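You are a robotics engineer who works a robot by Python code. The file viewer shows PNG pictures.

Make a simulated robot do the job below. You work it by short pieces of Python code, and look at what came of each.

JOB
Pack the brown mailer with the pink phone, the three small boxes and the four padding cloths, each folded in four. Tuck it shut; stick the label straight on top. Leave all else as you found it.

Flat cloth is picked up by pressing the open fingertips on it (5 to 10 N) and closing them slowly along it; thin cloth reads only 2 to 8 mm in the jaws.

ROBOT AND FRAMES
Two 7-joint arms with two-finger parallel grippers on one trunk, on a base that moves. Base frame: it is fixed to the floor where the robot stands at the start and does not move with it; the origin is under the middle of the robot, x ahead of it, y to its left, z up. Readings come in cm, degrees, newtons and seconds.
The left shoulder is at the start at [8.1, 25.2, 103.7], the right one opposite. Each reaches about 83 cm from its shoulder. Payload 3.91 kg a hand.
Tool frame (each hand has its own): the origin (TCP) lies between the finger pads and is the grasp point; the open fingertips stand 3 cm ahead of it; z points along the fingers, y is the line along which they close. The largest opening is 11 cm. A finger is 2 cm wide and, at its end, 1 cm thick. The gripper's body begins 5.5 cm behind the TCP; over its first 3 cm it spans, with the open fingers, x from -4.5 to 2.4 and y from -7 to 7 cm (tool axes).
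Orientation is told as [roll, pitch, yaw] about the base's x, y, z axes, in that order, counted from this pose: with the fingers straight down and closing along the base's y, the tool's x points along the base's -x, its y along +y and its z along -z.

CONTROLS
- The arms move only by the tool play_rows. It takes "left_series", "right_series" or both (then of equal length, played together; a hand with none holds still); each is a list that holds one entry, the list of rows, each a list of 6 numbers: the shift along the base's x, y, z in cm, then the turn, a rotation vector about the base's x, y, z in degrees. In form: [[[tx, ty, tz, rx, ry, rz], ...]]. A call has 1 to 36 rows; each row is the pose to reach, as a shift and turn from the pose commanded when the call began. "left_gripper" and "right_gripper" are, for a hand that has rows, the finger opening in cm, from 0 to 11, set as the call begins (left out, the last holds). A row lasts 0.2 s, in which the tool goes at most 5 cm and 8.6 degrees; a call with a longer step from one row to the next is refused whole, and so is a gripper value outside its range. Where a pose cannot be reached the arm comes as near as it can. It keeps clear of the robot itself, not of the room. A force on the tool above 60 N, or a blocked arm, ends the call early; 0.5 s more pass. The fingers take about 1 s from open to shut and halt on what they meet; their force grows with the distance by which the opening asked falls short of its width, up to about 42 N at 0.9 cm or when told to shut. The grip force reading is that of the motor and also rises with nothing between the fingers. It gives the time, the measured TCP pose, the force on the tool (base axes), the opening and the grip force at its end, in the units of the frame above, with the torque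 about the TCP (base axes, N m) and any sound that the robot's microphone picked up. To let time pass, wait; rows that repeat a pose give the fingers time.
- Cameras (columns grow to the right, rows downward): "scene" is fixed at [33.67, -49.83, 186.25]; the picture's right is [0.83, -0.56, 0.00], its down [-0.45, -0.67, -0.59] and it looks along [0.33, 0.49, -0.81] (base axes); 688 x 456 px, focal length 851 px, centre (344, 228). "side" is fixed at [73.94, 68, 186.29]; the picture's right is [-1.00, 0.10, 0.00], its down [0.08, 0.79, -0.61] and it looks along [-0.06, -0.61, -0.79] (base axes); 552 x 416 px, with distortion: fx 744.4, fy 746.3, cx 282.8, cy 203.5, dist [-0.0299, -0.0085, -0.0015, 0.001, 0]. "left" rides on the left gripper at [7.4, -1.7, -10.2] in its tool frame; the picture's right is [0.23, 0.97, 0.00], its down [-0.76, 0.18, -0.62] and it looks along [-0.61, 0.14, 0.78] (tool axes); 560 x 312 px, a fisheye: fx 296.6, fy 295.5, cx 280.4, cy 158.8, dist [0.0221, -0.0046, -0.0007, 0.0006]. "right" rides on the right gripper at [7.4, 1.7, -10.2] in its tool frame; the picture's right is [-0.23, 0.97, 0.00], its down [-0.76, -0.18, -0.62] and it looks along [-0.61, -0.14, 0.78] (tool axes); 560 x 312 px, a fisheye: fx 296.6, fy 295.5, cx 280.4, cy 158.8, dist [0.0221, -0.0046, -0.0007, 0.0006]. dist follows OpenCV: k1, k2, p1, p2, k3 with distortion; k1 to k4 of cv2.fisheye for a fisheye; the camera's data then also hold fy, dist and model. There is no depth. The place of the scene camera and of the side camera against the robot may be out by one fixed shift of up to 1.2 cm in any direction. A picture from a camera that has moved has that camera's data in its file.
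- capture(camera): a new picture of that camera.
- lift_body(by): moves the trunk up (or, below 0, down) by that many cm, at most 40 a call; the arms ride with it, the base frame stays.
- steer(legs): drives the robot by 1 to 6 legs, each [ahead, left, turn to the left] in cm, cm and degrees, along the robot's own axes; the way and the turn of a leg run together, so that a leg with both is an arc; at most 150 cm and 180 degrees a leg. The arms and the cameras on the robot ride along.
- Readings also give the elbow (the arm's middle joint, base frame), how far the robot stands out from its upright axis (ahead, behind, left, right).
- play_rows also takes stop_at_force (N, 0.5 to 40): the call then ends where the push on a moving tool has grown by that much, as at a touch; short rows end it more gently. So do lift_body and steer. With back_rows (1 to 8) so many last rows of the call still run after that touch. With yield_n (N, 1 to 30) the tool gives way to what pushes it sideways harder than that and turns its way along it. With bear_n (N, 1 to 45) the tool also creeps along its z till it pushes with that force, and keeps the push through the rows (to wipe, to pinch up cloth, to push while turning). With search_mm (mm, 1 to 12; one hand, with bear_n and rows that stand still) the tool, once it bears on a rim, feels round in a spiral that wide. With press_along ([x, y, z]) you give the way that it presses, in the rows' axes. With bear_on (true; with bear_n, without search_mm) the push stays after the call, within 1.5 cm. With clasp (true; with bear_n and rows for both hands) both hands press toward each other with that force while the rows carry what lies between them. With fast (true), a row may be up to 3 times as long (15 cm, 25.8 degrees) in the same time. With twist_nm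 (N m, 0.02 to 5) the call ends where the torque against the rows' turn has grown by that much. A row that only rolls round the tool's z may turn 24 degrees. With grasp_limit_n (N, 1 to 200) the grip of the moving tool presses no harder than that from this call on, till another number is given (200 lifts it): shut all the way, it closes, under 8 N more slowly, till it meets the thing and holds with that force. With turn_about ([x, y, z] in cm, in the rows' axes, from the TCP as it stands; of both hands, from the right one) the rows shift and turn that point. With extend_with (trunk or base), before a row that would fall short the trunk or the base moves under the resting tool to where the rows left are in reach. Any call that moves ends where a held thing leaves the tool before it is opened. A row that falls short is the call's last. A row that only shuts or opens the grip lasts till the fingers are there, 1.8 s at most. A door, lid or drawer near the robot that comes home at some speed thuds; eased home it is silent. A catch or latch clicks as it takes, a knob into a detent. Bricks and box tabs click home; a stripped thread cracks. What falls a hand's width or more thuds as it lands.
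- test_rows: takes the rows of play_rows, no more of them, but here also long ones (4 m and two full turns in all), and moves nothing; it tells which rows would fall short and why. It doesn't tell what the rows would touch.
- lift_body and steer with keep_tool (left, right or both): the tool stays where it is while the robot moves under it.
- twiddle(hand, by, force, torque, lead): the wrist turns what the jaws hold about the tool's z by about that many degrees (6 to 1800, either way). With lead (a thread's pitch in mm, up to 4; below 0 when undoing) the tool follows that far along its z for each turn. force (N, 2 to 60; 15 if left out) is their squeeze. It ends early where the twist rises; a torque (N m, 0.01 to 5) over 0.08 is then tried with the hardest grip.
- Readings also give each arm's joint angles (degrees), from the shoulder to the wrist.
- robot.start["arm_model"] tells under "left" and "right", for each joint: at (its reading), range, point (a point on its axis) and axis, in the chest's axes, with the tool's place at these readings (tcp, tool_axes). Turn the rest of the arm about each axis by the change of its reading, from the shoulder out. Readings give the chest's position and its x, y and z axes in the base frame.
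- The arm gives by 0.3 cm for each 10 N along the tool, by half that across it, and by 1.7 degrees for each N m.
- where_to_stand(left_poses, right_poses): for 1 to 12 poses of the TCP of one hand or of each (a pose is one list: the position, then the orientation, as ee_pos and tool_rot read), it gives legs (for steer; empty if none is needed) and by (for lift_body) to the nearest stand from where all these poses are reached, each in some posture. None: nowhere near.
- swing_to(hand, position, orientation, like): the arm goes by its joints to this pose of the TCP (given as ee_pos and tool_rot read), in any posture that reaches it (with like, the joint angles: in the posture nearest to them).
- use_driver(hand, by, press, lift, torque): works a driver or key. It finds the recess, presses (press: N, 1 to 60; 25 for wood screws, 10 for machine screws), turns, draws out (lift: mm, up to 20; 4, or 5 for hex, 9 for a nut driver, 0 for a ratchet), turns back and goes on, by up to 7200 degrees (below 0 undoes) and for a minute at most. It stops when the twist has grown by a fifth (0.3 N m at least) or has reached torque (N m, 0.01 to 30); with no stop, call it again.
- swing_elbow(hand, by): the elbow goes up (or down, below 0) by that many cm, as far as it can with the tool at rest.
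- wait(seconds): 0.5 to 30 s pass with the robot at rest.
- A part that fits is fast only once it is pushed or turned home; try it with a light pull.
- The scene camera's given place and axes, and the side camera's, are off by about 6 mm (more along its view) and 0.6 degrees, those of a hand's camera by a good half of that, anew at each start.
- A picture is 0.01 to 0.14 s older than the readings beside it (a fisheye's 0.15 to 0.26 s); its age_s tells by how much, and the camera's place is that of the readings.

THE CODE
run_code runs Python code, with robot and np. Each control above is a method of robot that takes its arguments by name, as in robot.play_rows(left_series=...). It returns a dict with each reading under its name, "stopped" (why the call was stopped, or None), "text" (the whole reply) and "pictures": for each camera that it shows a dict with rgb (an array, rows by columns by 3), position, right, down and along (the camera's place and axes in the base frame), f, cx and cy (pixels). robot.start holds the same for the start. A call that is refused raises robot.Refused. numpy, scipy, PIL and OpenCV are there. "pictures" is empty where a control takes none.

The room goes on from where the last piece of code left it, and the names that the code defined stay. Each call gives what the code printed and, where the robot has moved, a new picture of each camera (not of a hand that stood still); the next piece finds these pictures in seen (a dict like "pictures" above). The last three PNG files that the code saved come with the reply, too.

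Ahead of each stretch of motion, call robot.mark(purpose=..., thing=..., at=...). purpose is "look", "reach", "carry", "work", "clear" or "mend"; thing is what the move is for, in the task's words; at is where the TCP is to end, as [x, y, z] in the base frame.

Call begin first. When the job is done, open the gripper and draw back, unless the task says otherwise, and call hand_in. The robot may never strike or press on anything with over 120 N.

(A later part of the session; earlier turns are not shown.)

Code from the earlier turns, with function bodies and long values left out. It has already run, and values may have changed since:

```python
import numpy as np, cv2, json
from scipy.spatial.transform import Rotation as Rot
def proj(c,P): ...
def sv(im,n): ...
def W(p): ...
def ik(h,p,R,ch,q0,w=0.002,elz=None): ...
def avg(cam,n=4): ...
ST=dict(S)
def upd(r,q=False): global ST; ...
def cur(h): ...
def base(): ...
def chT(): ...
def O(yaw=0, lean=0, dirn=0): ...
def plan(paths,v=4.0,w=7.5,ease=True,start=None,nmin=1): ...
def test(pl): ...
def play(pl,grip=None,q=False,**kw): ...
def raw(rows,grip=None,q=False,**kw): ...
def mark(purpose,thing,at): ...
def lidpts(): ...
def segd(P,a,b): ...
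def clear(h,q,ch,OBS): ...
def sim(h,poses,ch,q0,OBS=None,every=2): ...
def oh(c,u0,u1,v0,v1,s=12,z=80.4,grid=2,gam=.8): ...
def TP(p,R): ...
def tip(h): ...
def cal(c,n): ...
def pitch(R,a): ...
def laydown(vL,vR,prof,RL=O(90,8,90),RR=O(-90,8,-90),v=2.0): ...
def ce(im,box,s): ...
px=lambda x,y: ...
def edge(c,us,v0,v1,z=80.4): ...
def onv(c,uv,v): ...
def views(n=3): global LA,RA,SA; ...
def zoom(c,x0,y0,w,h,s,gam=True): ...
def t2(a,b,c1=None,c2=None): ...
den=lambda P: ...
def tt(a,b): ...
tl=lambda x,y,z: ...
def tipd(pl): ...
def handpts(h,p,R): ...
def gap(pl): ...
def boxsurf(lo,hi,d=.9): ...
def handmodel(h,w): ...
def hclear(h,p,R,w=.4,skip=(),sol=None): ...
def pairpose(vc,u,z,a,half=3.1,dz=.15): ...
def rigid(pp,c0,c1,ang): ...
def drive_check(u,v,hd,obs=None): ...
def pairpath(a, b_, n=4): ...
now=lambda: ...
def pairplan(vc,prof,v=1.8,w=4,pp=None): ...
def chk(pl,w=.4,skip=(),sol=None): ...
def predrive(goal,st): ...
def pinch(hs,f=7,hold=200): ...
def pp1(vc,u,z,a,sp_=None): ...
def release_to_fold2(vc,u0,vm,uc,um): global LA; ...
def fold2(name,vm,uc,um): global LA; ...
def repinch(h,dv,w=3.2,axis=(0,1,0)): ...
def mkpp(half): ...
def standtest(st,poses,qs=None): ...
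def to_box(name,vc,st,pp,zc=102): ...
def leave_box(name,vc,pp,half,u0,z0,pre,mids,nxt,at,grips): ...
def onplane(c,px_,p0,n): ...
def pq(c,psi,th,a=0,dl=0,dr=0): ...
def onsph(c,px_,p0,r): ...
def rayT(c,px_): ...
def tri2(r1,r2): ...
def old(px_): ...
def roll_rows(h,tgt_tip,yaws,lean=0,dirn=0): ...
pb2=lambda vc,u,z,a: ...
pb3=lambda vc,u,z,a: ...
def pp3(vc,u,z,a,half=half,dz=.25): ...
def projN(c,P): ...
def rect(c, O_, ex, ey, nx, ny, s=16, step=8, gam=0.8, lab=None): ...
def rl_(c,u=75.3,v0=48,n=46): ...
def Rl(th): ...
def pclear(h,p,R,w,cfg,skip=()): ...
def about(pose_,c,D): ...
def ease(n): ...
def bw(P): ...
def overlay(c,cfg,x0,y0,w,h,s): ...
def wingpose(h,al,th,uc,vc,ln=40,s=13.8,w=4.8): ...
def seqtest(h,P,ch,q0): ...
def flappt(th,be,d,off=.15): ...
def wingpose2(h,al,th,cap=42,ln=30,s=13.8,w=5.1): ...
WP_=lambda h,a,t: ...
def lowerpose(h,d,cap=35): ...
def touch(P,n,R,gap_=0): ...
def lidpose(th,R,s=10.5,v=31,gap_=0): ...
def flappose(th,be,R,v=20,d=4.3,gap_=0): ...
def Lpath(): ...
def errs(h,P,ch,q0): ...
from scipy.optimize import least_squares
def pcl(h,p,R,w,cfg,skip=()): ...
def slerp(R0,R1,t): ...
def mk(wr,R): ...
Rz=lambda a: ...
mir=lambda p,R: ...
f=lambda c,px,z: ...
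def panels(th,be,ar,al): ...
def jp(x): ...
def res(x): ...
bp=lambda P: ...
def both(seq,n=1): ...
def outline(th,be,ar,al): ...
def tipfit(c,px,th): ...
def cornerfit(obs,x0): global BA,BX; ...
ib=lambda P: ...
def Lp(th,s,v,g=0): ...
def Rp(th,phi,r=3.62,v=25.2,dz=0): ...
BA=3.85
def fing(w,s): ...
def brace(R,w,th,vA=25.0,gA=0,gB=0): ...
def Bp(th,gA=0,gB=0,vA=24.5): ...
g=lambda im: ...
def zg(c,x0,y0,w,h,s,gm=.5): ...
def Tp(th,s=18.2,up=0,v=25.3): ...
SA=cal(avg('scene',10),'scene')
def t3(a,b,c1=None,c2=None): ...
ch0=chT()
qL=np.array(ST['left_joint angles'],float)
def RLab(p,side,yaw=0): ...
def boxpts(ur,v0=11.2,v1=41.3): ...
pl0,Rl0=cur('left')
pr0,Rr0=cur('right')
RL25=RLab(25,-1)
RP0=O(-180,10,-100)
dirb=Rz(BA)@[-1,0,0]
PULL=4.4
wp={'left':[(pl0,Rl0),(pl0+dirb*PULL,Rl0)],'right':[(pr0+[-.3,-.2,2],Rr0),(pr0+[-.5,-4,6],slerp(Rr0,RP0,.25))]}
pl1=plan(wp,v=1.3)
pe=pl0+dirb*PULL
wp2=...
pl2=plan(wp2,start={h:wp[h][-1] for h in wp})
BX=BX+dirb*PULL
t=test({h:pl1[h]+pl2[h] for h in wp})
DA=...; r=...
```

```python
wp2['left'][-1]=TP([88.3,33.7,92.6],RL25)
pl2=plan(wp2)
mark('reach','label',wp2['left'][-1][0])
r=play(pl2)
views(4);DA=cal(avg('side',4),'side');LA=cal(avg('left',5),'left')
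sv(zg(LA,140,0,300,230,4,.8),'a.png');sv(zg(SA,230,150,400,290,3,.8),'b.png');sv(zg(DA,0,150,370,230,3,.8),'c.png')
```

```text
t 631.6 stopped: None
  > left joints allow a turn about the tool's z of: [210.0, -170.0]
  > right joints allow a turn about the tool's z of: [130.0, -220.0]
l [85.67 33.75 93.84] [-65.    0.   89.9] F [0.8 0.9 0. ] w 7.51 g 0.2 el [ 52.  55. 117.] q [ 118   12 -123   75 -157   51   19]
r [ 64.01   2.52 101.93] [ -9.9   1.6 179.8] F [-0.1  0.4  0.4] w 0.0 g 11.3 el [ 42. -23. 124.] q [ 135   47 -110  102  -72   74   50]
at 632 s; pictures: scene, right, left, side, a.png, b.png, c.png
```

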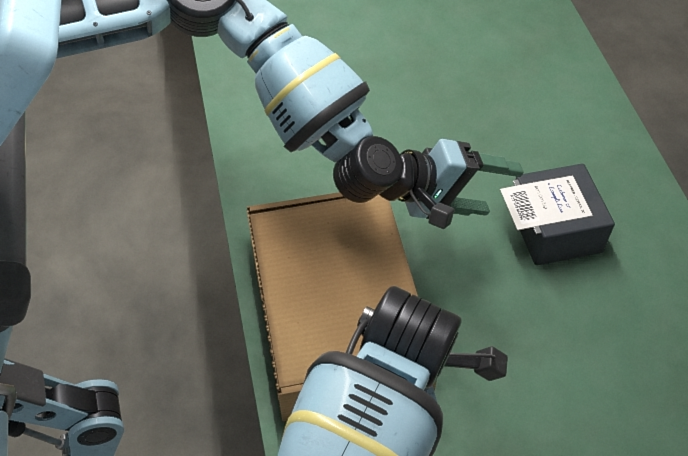

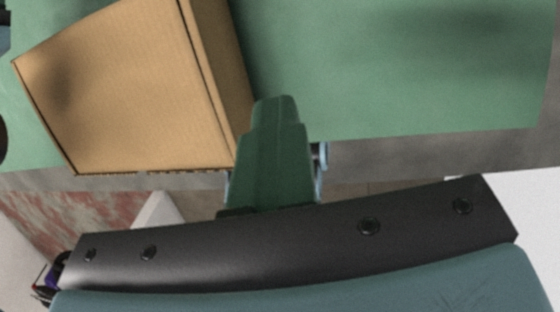

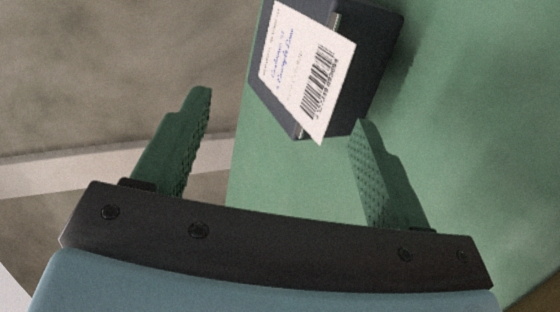

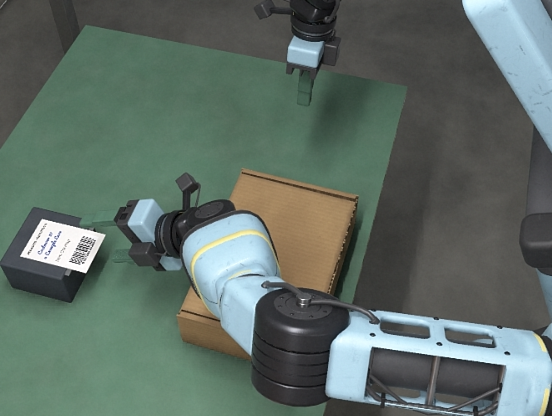

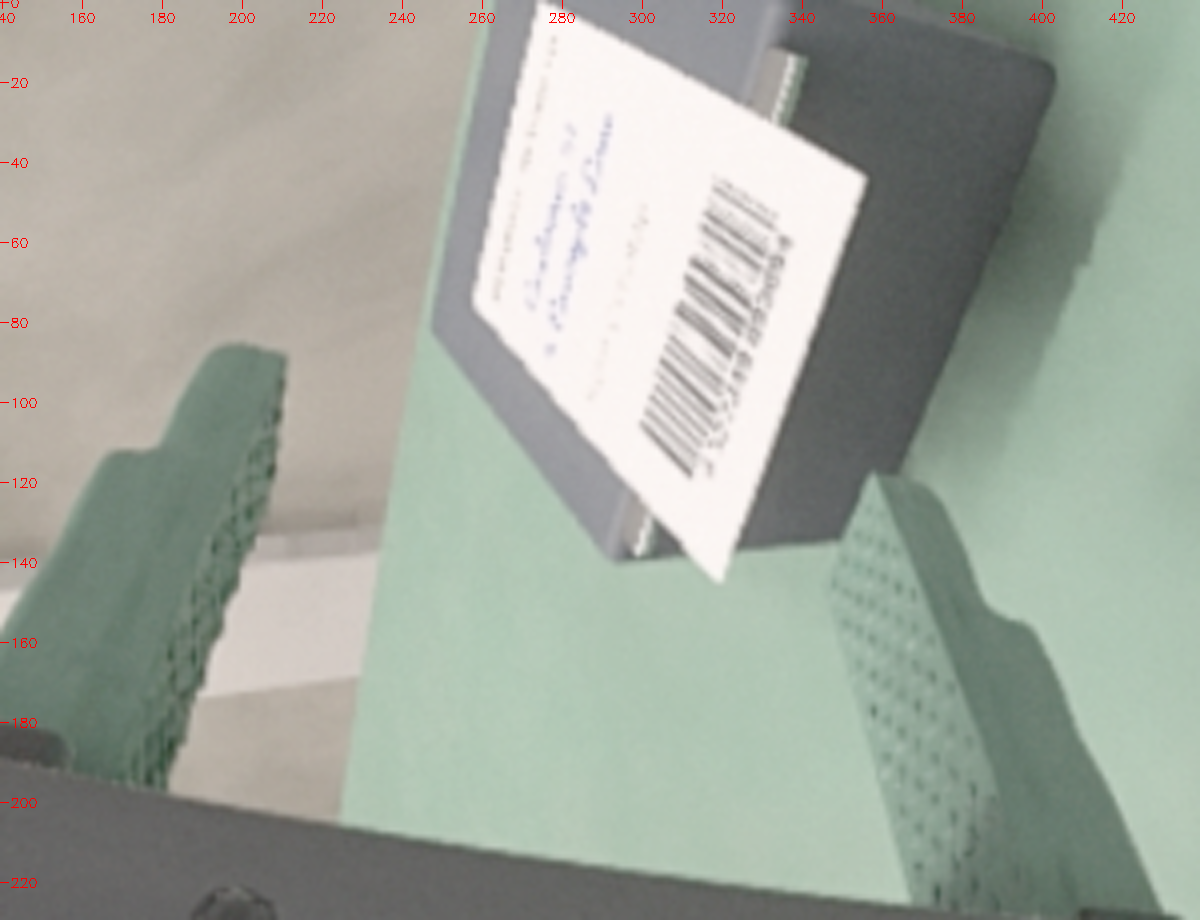

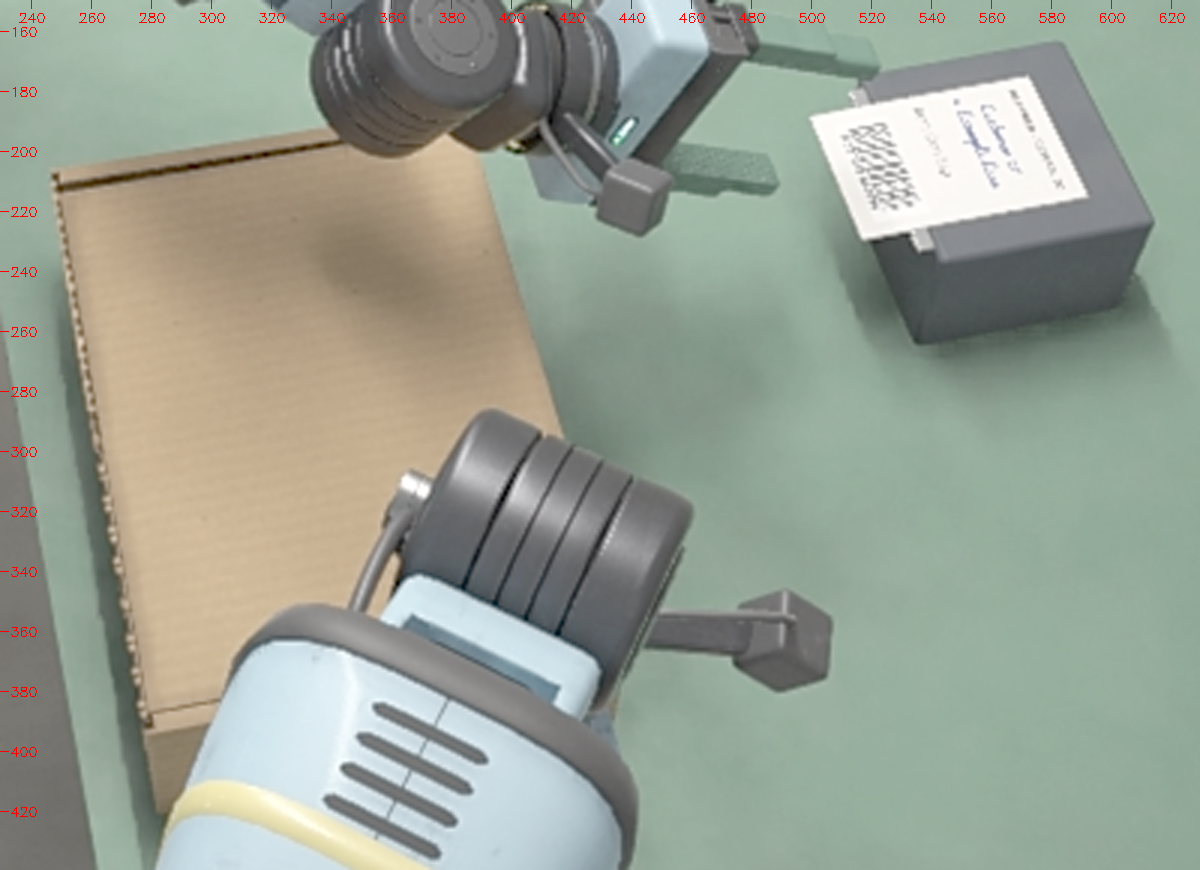

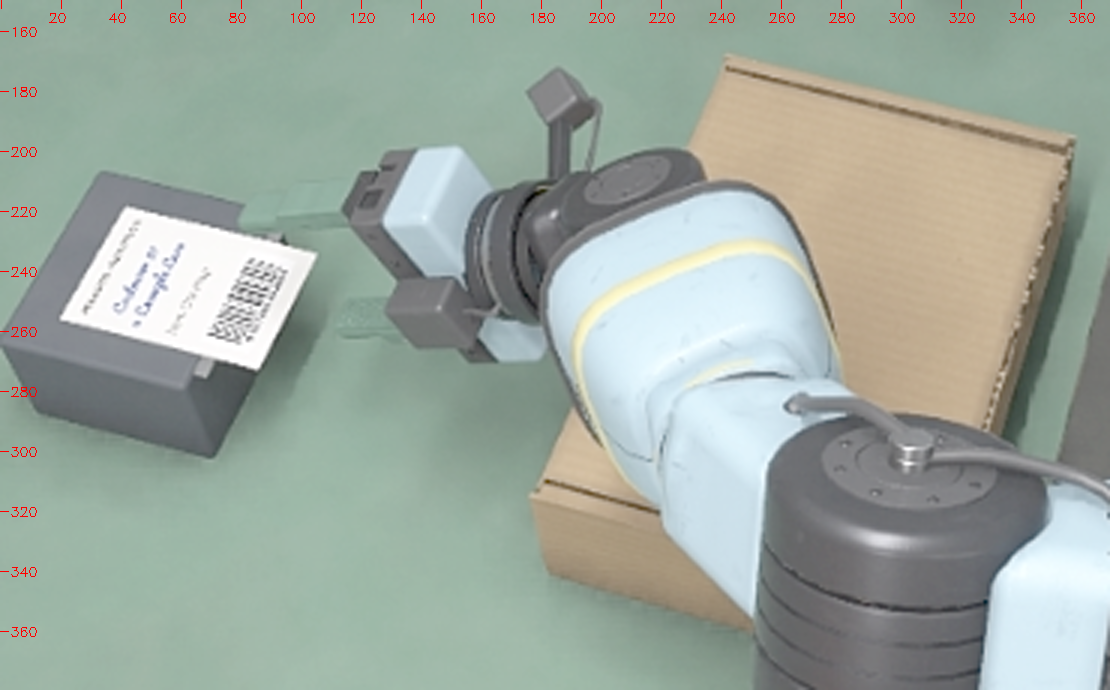

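```python
pts={'FR':([90.35,29.8,87.82],(356.5,43.5)),'FL':([90.33,37.6,87.82],(320,145.5)),'RL':([101.85,37.6,87.87],(257.3,75.5)),'RR':([101.85,29.8,87.87],(274.5,-1.5)),'barR':([92.8,28.65,87.72],(339,13)),'barL':([92.8,38.7,87.72],(299.5,138.5))}
for k,(P,px) in pts.items(): print(k,np.round(proj(LA,W(P)),1),px)
s_=least_squares(lambda d:np.concatenate([np.array(proj(LA,W(np.array(P)+d)))-px for P,px in pts.values()]),[0,0,0]);print(s_.x.round(2),s_.fun.round(1))
# check the camera against the finger tips
p,R=cur('left')
for sy,px in((1,None),(-1,None)):
    print(sy,np.round(proj(LA,W(p+R@[1,sy*3.755,3])),1),np.round(proj(LA,W(p+R@[-1,sy*3.755,3])),1))
x=cornerfit([(SA,'rl',(385.5,184.5)),(DA,'rr',(242,167.5)),(DA,'rl',(176,314.5)),(DA,'rlb',(182.5,341)),(DA,'fr',(358,194.7)),(SA,'fr',(278,393.5))][1:],[-2.8,1.2,-1,90])
print('corners',f(DA,(242,167.5),88.7),f(DA,(176,314.5),88.7),f(DA,(358,194.7),88.7),f(SA,(278,393.5),88.7),f(SA,(246.5,206.5),88.7))
```

```text
FR [355.7  42.3] (356.5, 43.5)
FL [318.5 147.3] (320, 145.5)
RL [260.1  77. ] (257.3, 75.5)
RR [277.4  -0.4] (274.5, -1.5)
barR [339.8  13.1] (339, 13)
barL [300.1 139.3] (299.5, 138.5)
[-0.01 -0.04  0.07] [-1.3 -2.  -2.   1.4  2.3  1.1  2.3  0.6  0.2 -0.7  0.   0.4]
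1 [357.2 116.3] [344.4 146.7]
-1 [211.8  86.2] [208.  120.4]
[-2.79  1.3  -1.68 90.  ] [[0.2, 0.6], [0.1, 0.0], [-0.4, -0.0], [0.6, 1.3], [0.8, 1.0]]
corners [73.04 10.99 88.7 ] [73.86 41.08 88.7 ] [52.53 11.45 88.7 ] [52.3  11.85 88.7 ] [53.05 41.76 88.7 ]
at 632 s; pictures: none, as the robot has not moved
```

```python
wps=[TP([89.7,33.7,89.6],RL25),TP([92.25,33.7,88.25],RL25)]
pl=plan({'left':wps},v=1.2);t=test(pl)
if 'every row' in t:
    mark('reach','label',wps[-1][0])
    r=play(pl,{'left':4.0})
    LA=cal(avg('left',4),'left');SA=cal(avg('scene',3),'scene');DA=cal(avg('side',3),'side')
    sv(zg(LA,140,0,300,230,4,.8),'a.png');sv(zg(SA,400,140,230,140,5,.8),'b.png');sv(zg(DA,0,180,220,140,5,.8),'c.png')
```

```text
7 rows: every row is in reach
t 633.5 stopped: None
  > left joints allow a turn about the tool's z of: [200.0, -160.0]
l [89.49 33.65 89.55] [-65.   0.  90.] F [0.9 0.5 0.1] w 4.81 g 0.0 el [ 52.  51. 112.] q [ 110    6 -123   57 -158   42   18]
r [ 64.     2.52 101.93] [ -9.9   1.6 179.9] F [-0.1  0.4  0.4] w 0.0 g 11.0 el [ 42. -23. 124.] q [ 135   47 -110  102  -72   74   50]
at 634 s; pictures: scene, left, side, a.png, b.png, c.png
```

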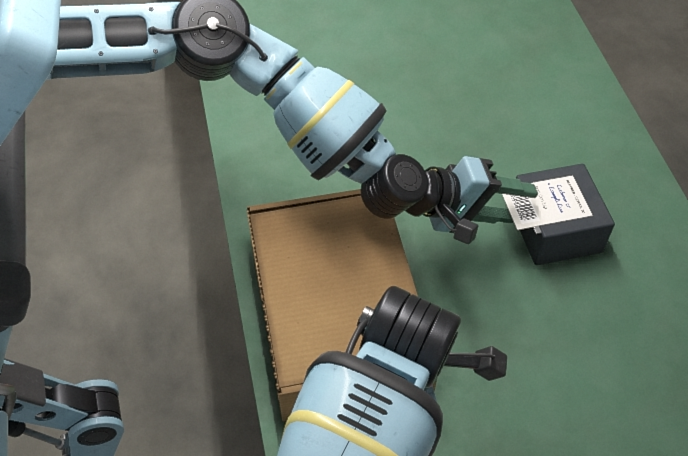

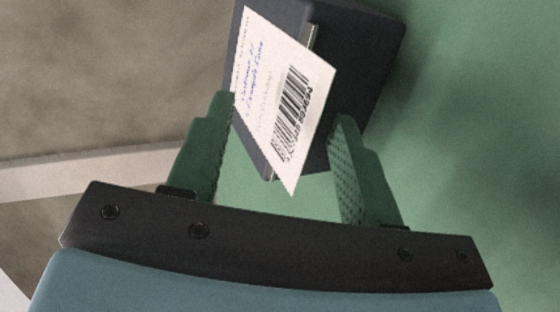

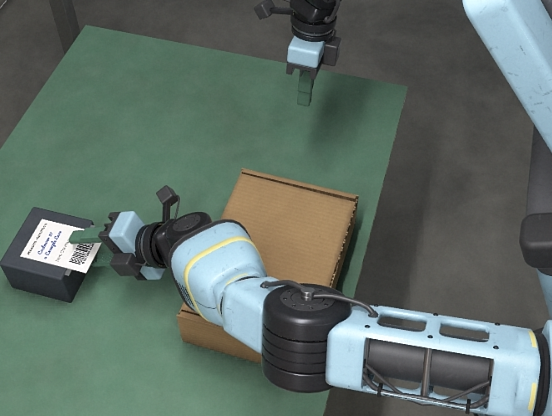

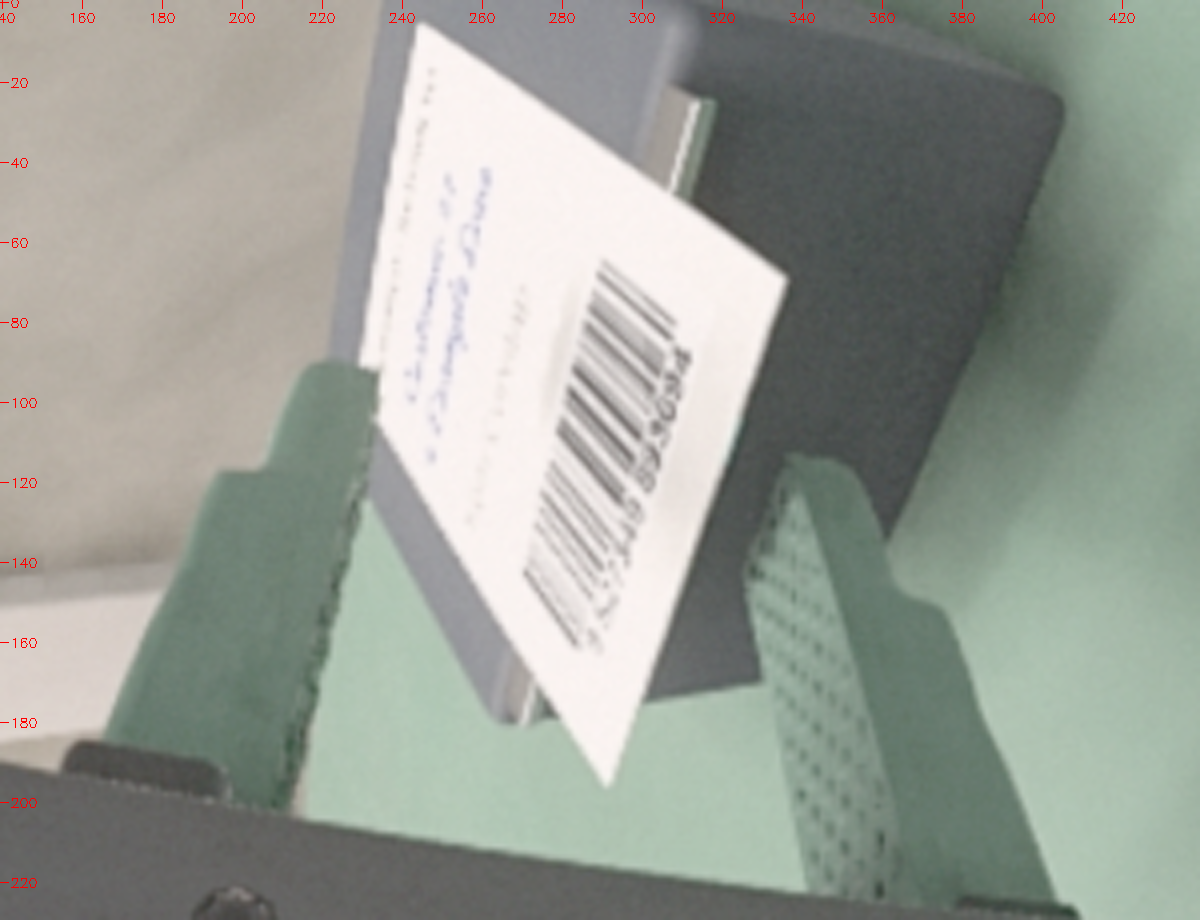

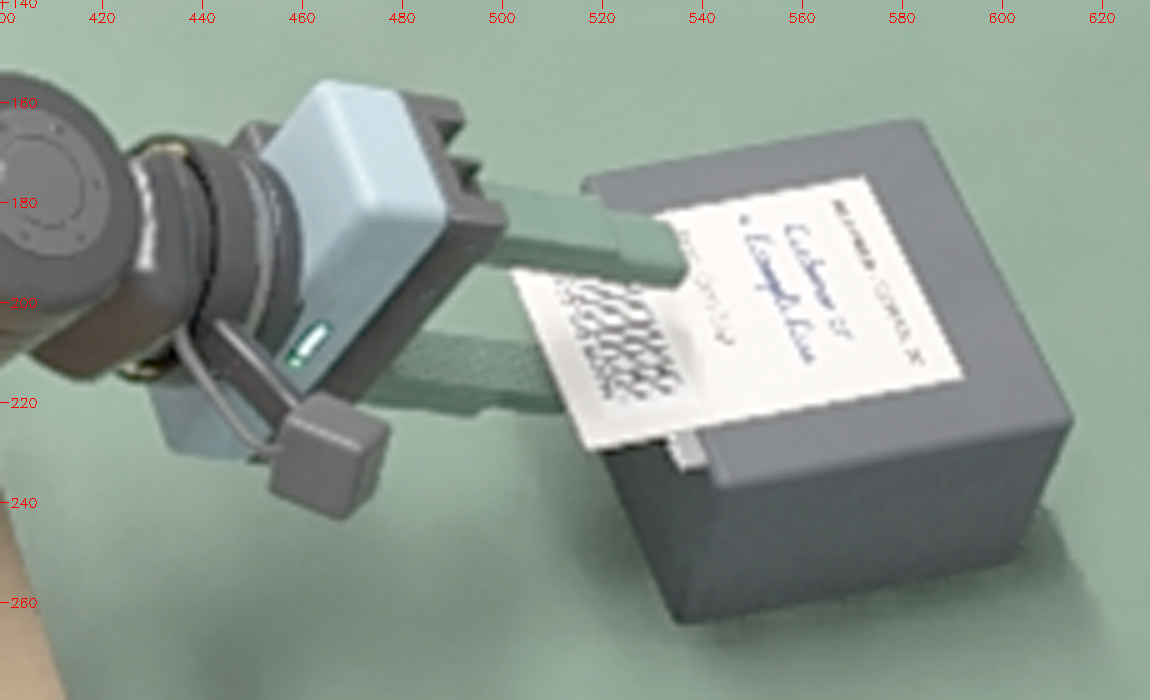

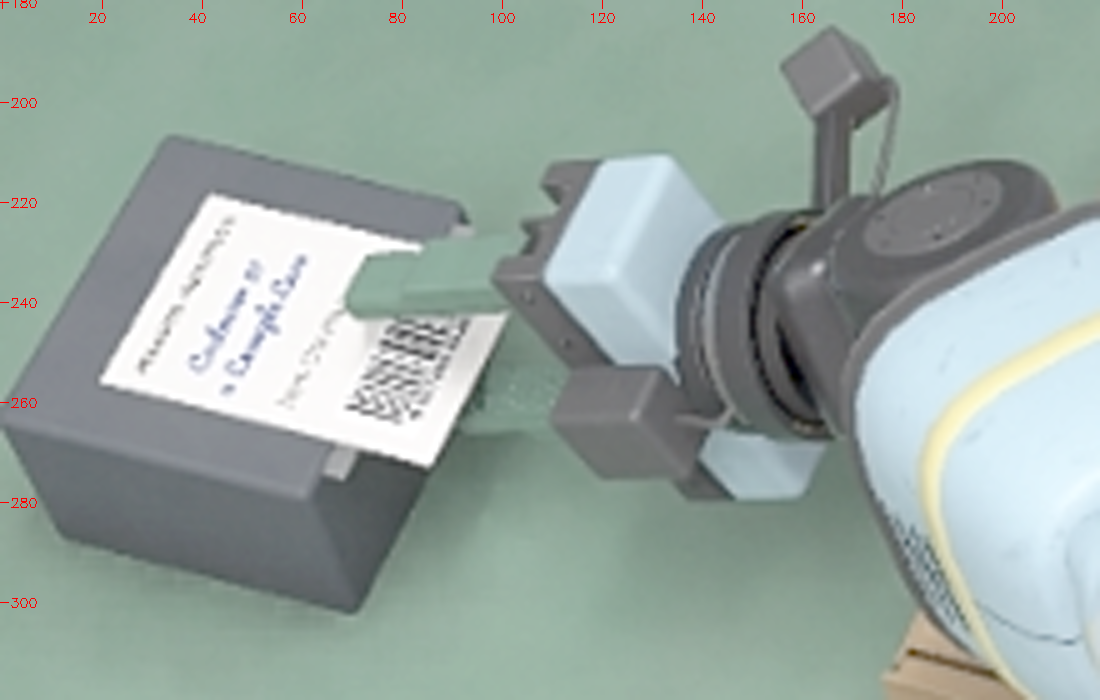

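```python
obs={'FR':(336.7,68.5),'FL':(291.5,196.5),'RR':(244,4.5),'barR':(314,24),'barL':(270.5,180.5)}
s_=least_squares(lambda d:np.concatenate([np.array(proj(LA,W(np.array(pts[k][0])+d)))-px for k,px in obs.items()]),[0,0,0]);print(s_.x.round(2),s_.fun.round(1))
print('tip',tip('left').round(2))
if abs(s_.x).max()<.35:
    mark('work','label (pinch its edge)',cur('left')[0])
    r=raw({'left':[[0,0,0]]},{'left':0.0},grasp_limit_n=20)
    if ST['left_width']>.3: r=upd(robot.wait(seconds=1.0))
    LA=cal(avg('left',4),'left');SA=cal(avg('scene',3),'scene');DA=cal(avg('side',3),'side')
    sv(zg(LA,140,0,300,230,4,.8),'a.png');sv(zg(SA,400,140,230,140,5,.8),'b.png');sv(zg(DA,0,180,220,140,5,.8),'c.png')
```

```text
[-0.04  0.13 -0.19] [-2.1 -1.8 -1.2  1.   2.8  0.7  1.1  0.   0.6  1. ]
tip [92.21 33.65 88.28]
t 636.0 stopped: None
  > left joints allow a turn about the tool's z of: [200.0, -160.0]
l [89.62 33.7  89.83] [-65.2   0.1  90. ] F [2.6 0.3 3.9] w 0.0 g 42.1 el [ 52.  51. 112.] q [ 111    6 -123   57 -158   42   18]
r [ 64.     2.51 101.91] [ -9.9   1.6 179.9] F [-0.1  0.4  0.3] w 0.0 g 11.1 el [ 42. -23. 124.] q [ 135   47 -110  102  -72   74   50]
at 636 s; pictures: scene, left, side, a.png, b.png, c.png
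```

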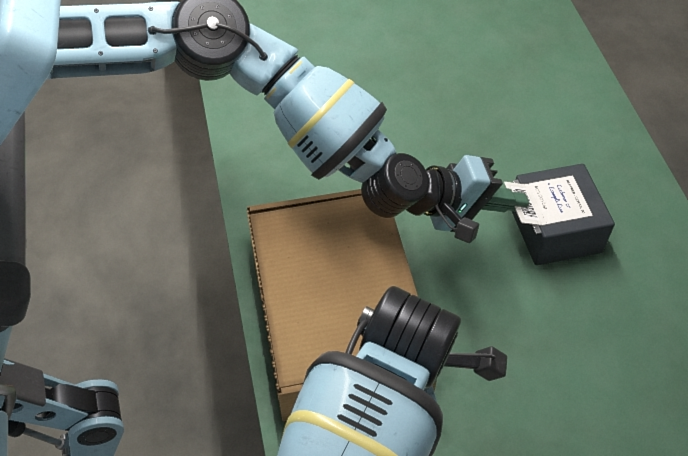

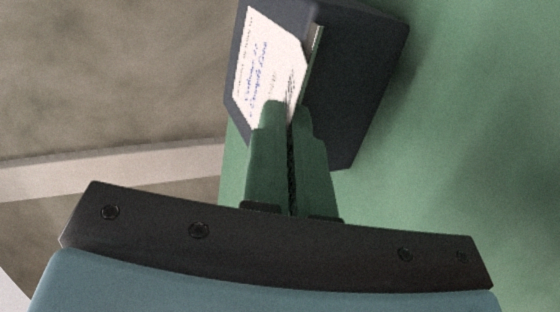

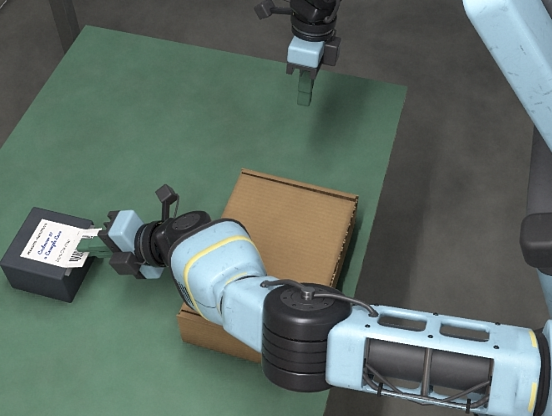

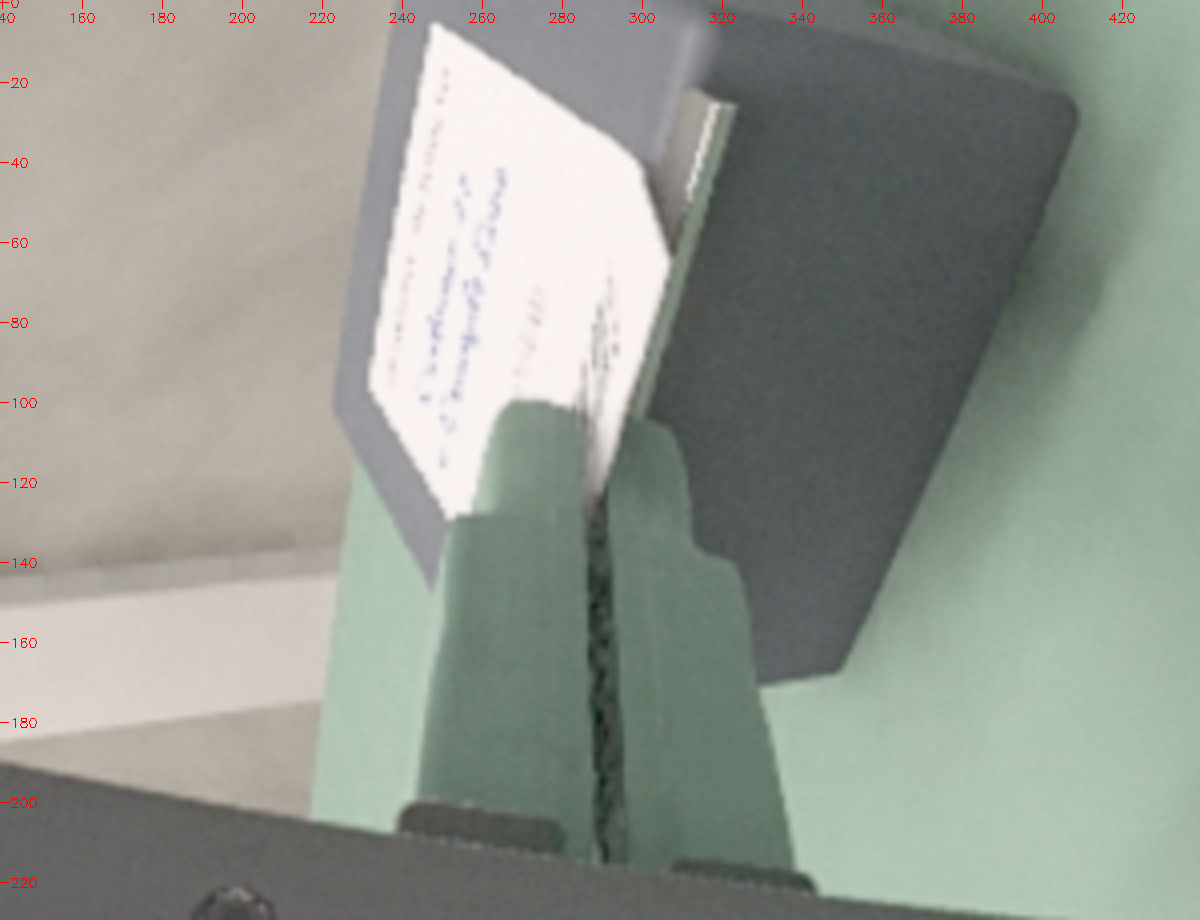

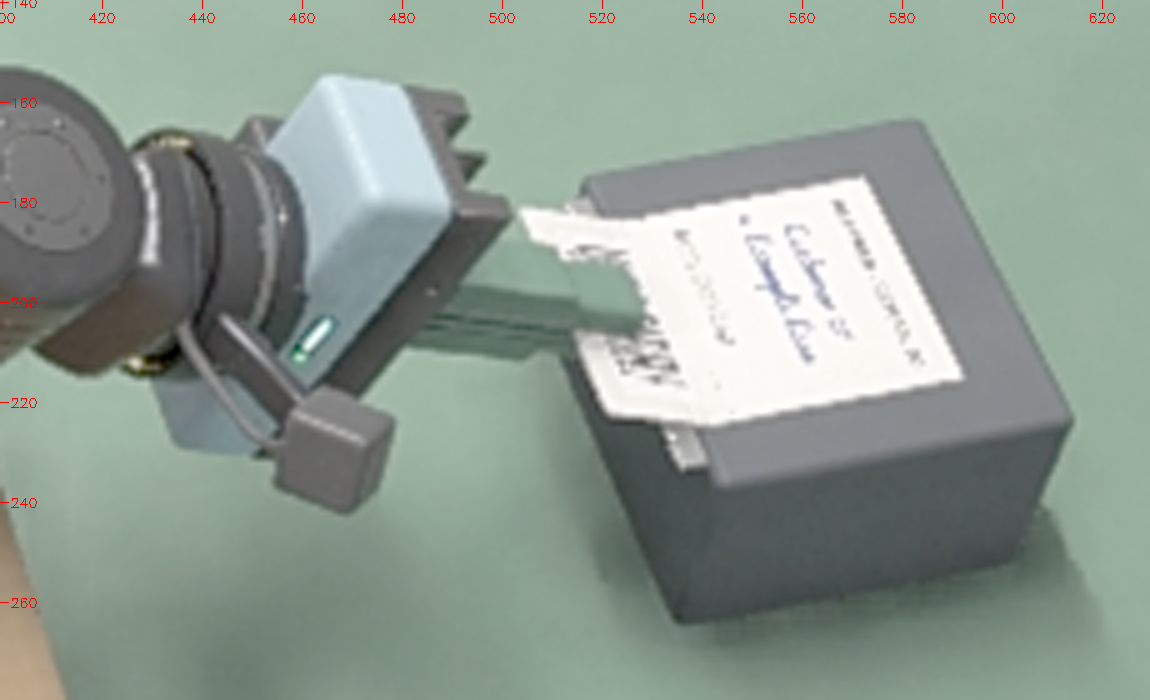

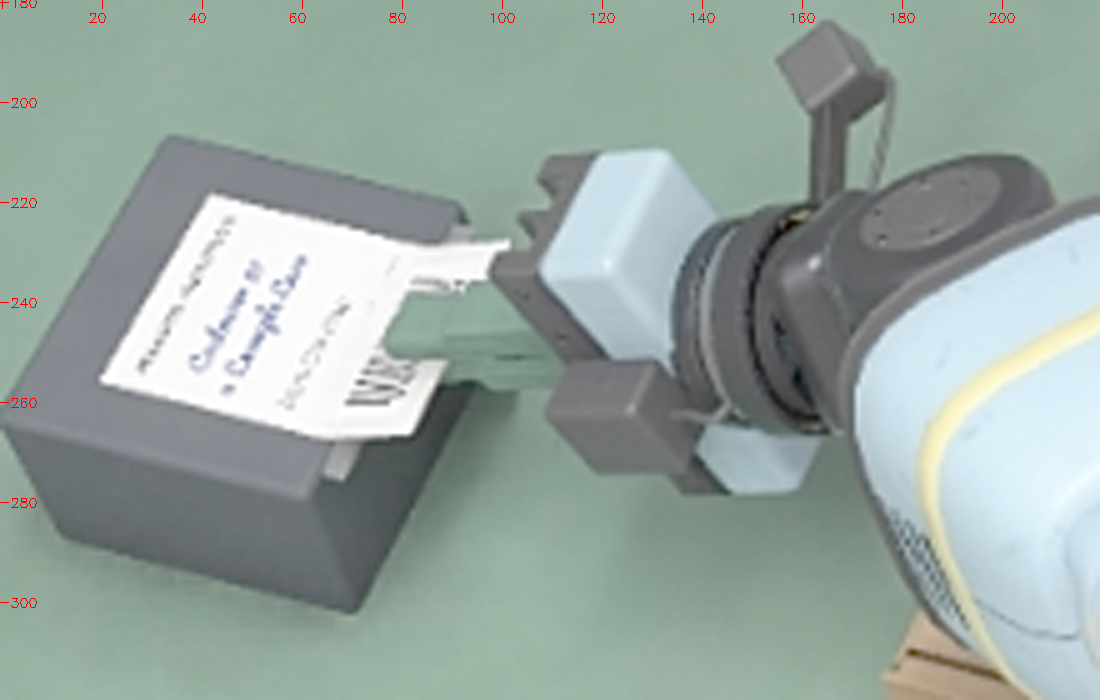

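```python
t0=tip('left')
wps=[TP(t0+[0,0,1.2],RL25),TP(t0+[.5,0,3.2],RL25),TP(t0+[1.2,0,5.4],RL25),TP(t0+[1.4,0,7.5],RL25)]
pl=plan({'left':wps},v=.6,ease=False);t=test(pl)
if 'every row' in t:
    mark('work','label (peel it off the printer)',wps[-1][0])
    r=play(pl,stop_at_force=9)
    LA=cal(avg('left',4),'left');SA=cal(avg('scene',3),'scene');DA=cal(avg('side',3),'side')
    sv(zg(LA,140,0,300,230,4,.8),'a.png');sv(zg(SA,420,120,230,160,5,.8),'b.png');sv(zg(DA,0,170,220,150,5,.8),'c.png')
```

```text
13 rows: every row is in reach
t 639.6 stopped: None
  > left joints allow a turn about the tool's z of: [200.0, -190.0]
l [90.88 33.68 97.04] [-64.7  -0.1  89.9] F [1.1 0.7 0.2] w 0.0 g 41.5 el [ 52.  52. 117.] q [ 119    7 -122   59 -147   41    9]
r [ 64.     2.52 101.93] [ -9.9   1.6 179.9] F [-0.1  0.3  0.4] w 0.0 g 11.3 el [ 42. -23. 124.] q [ 135   47 -110  102  -72   74   50]
at 640 s; pictures: scene, left, side, a.png, b.png, c.png
```

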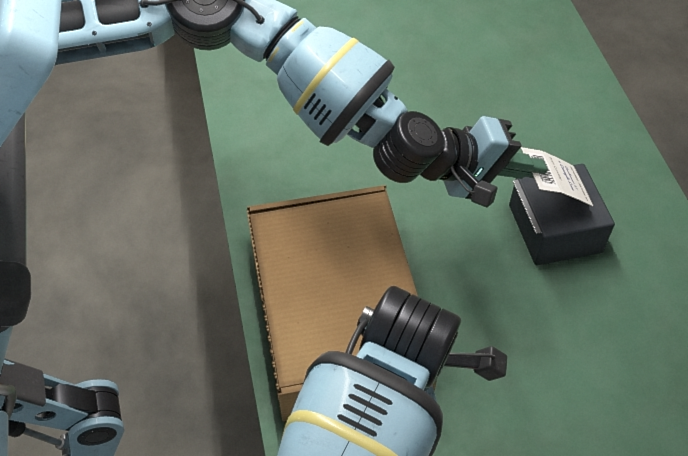

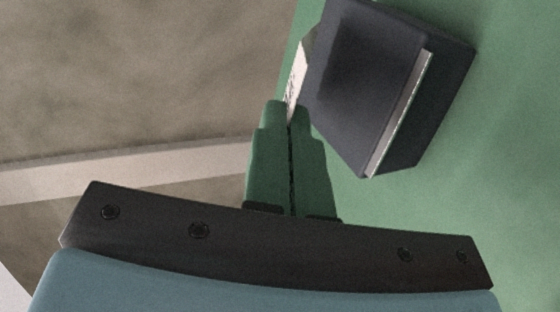

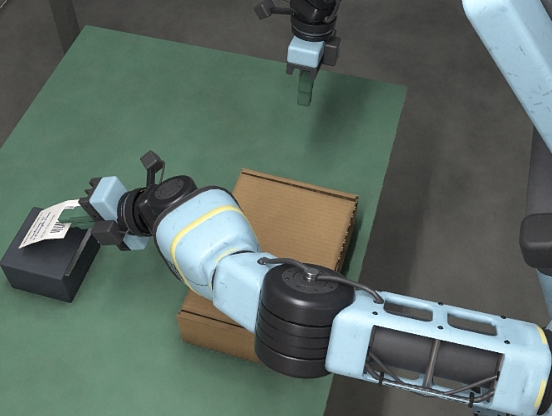

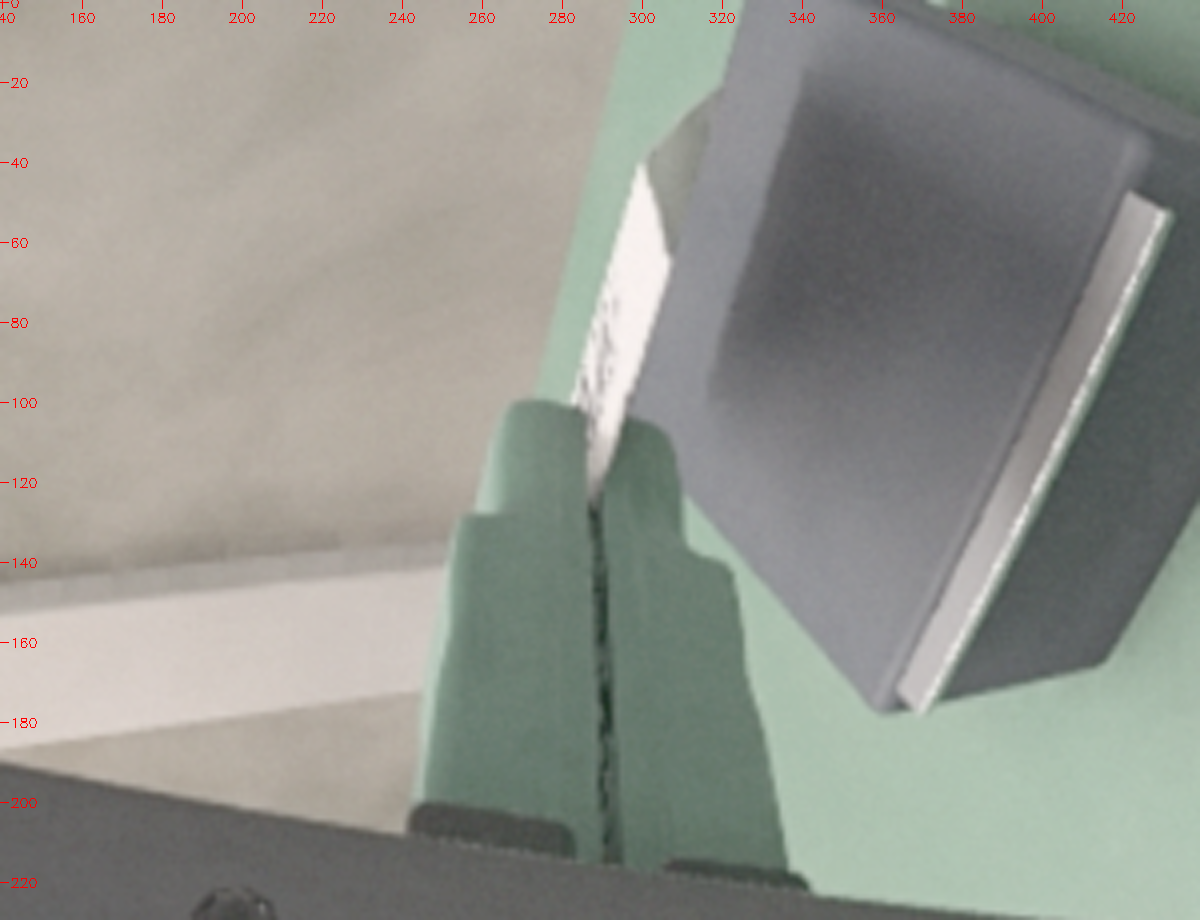

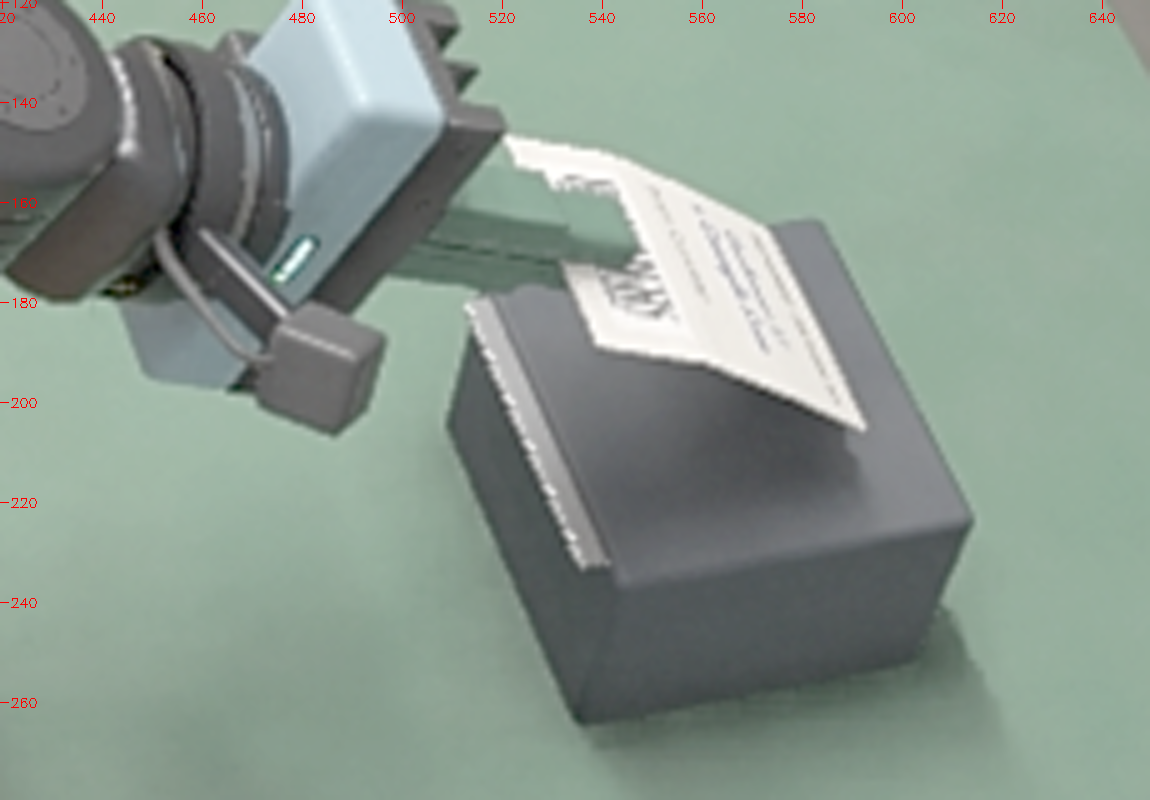

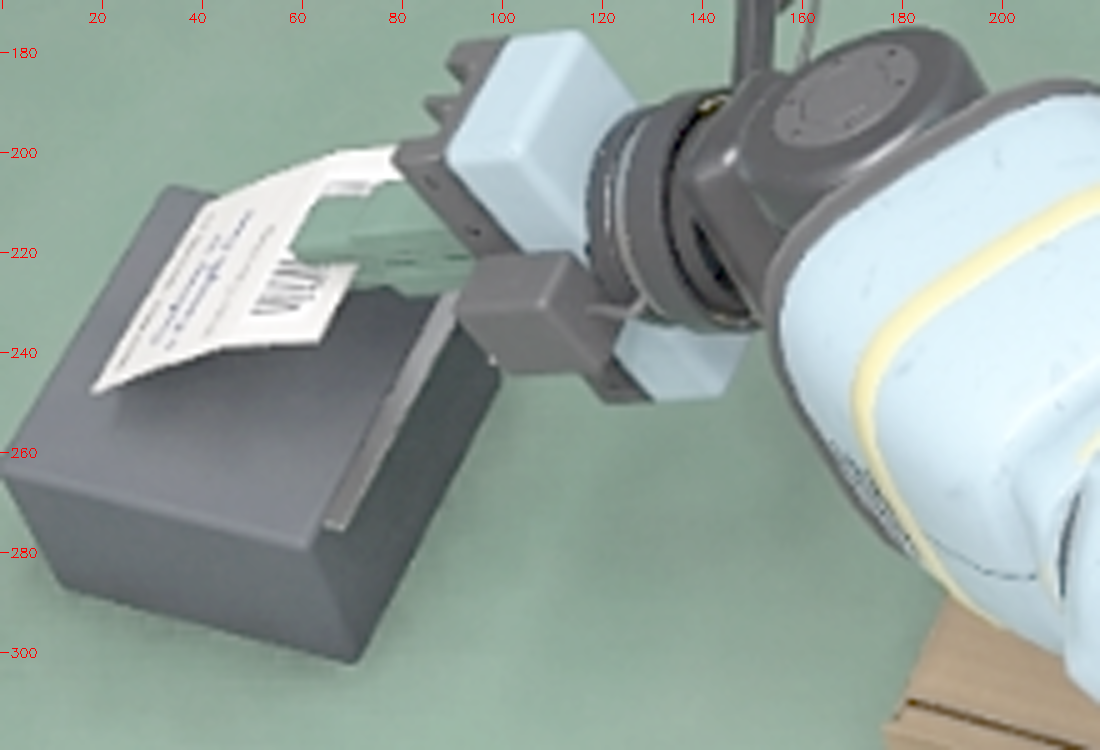

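```python
SA=cal(avg('scene',8),'scene');DA=cal(avg('side',8),'side')
p,R=cur('left');tp=tip('left');print('tip',tp.round(2))
LB={}
for n,a,b in(('FL',(520,146),(63.3,237.8)),('HL',(541,149.5),(43.5,239)),('RL',(573.5,164.5),(17.8,248.3)),('HR',(561,192.3),(66.5,199.5)),('RR',(593,205.7),(40,210.3))):
    P,e=t3(a,b);LB[n]=P;print(n,P,e,(R.T@(P-tp)).round(2))
print(t3((539,188.7),(307.3,65),SA,LA),t3((561,192.3),(299.5,40.5),SA,LA))
sv(zg(SA,235,175,200,250,4,.8),'a.png');sv(zg(DA,165,155,210,210,4,.8),'b.png')
```

```text
tip [93.59 33.68 95.76]
FL [91.89 37.62 96.78] 0.01 [-3.94 -0.19 -1.98]
HL [95.45 37.69 95.14] 0.1 [-4.01 -0.23  1.94]
RL [101.38  37.62  90.32] 0.01 [-3.94  1.6   9.36]
HR [95.44 29.81 95.03] 0.12 [ 3.87 -0.14  1.99]
RR [101.37  29.87  90.25] 0.11 [3.81 1.65 9.39]
(array([92.  , 30.11, 96.27]), np.float64(0.02)) (array([95.49, 30.06, 94.72]), np.float64(0.06))
at 640 s; pictures: a.png, b.png
```

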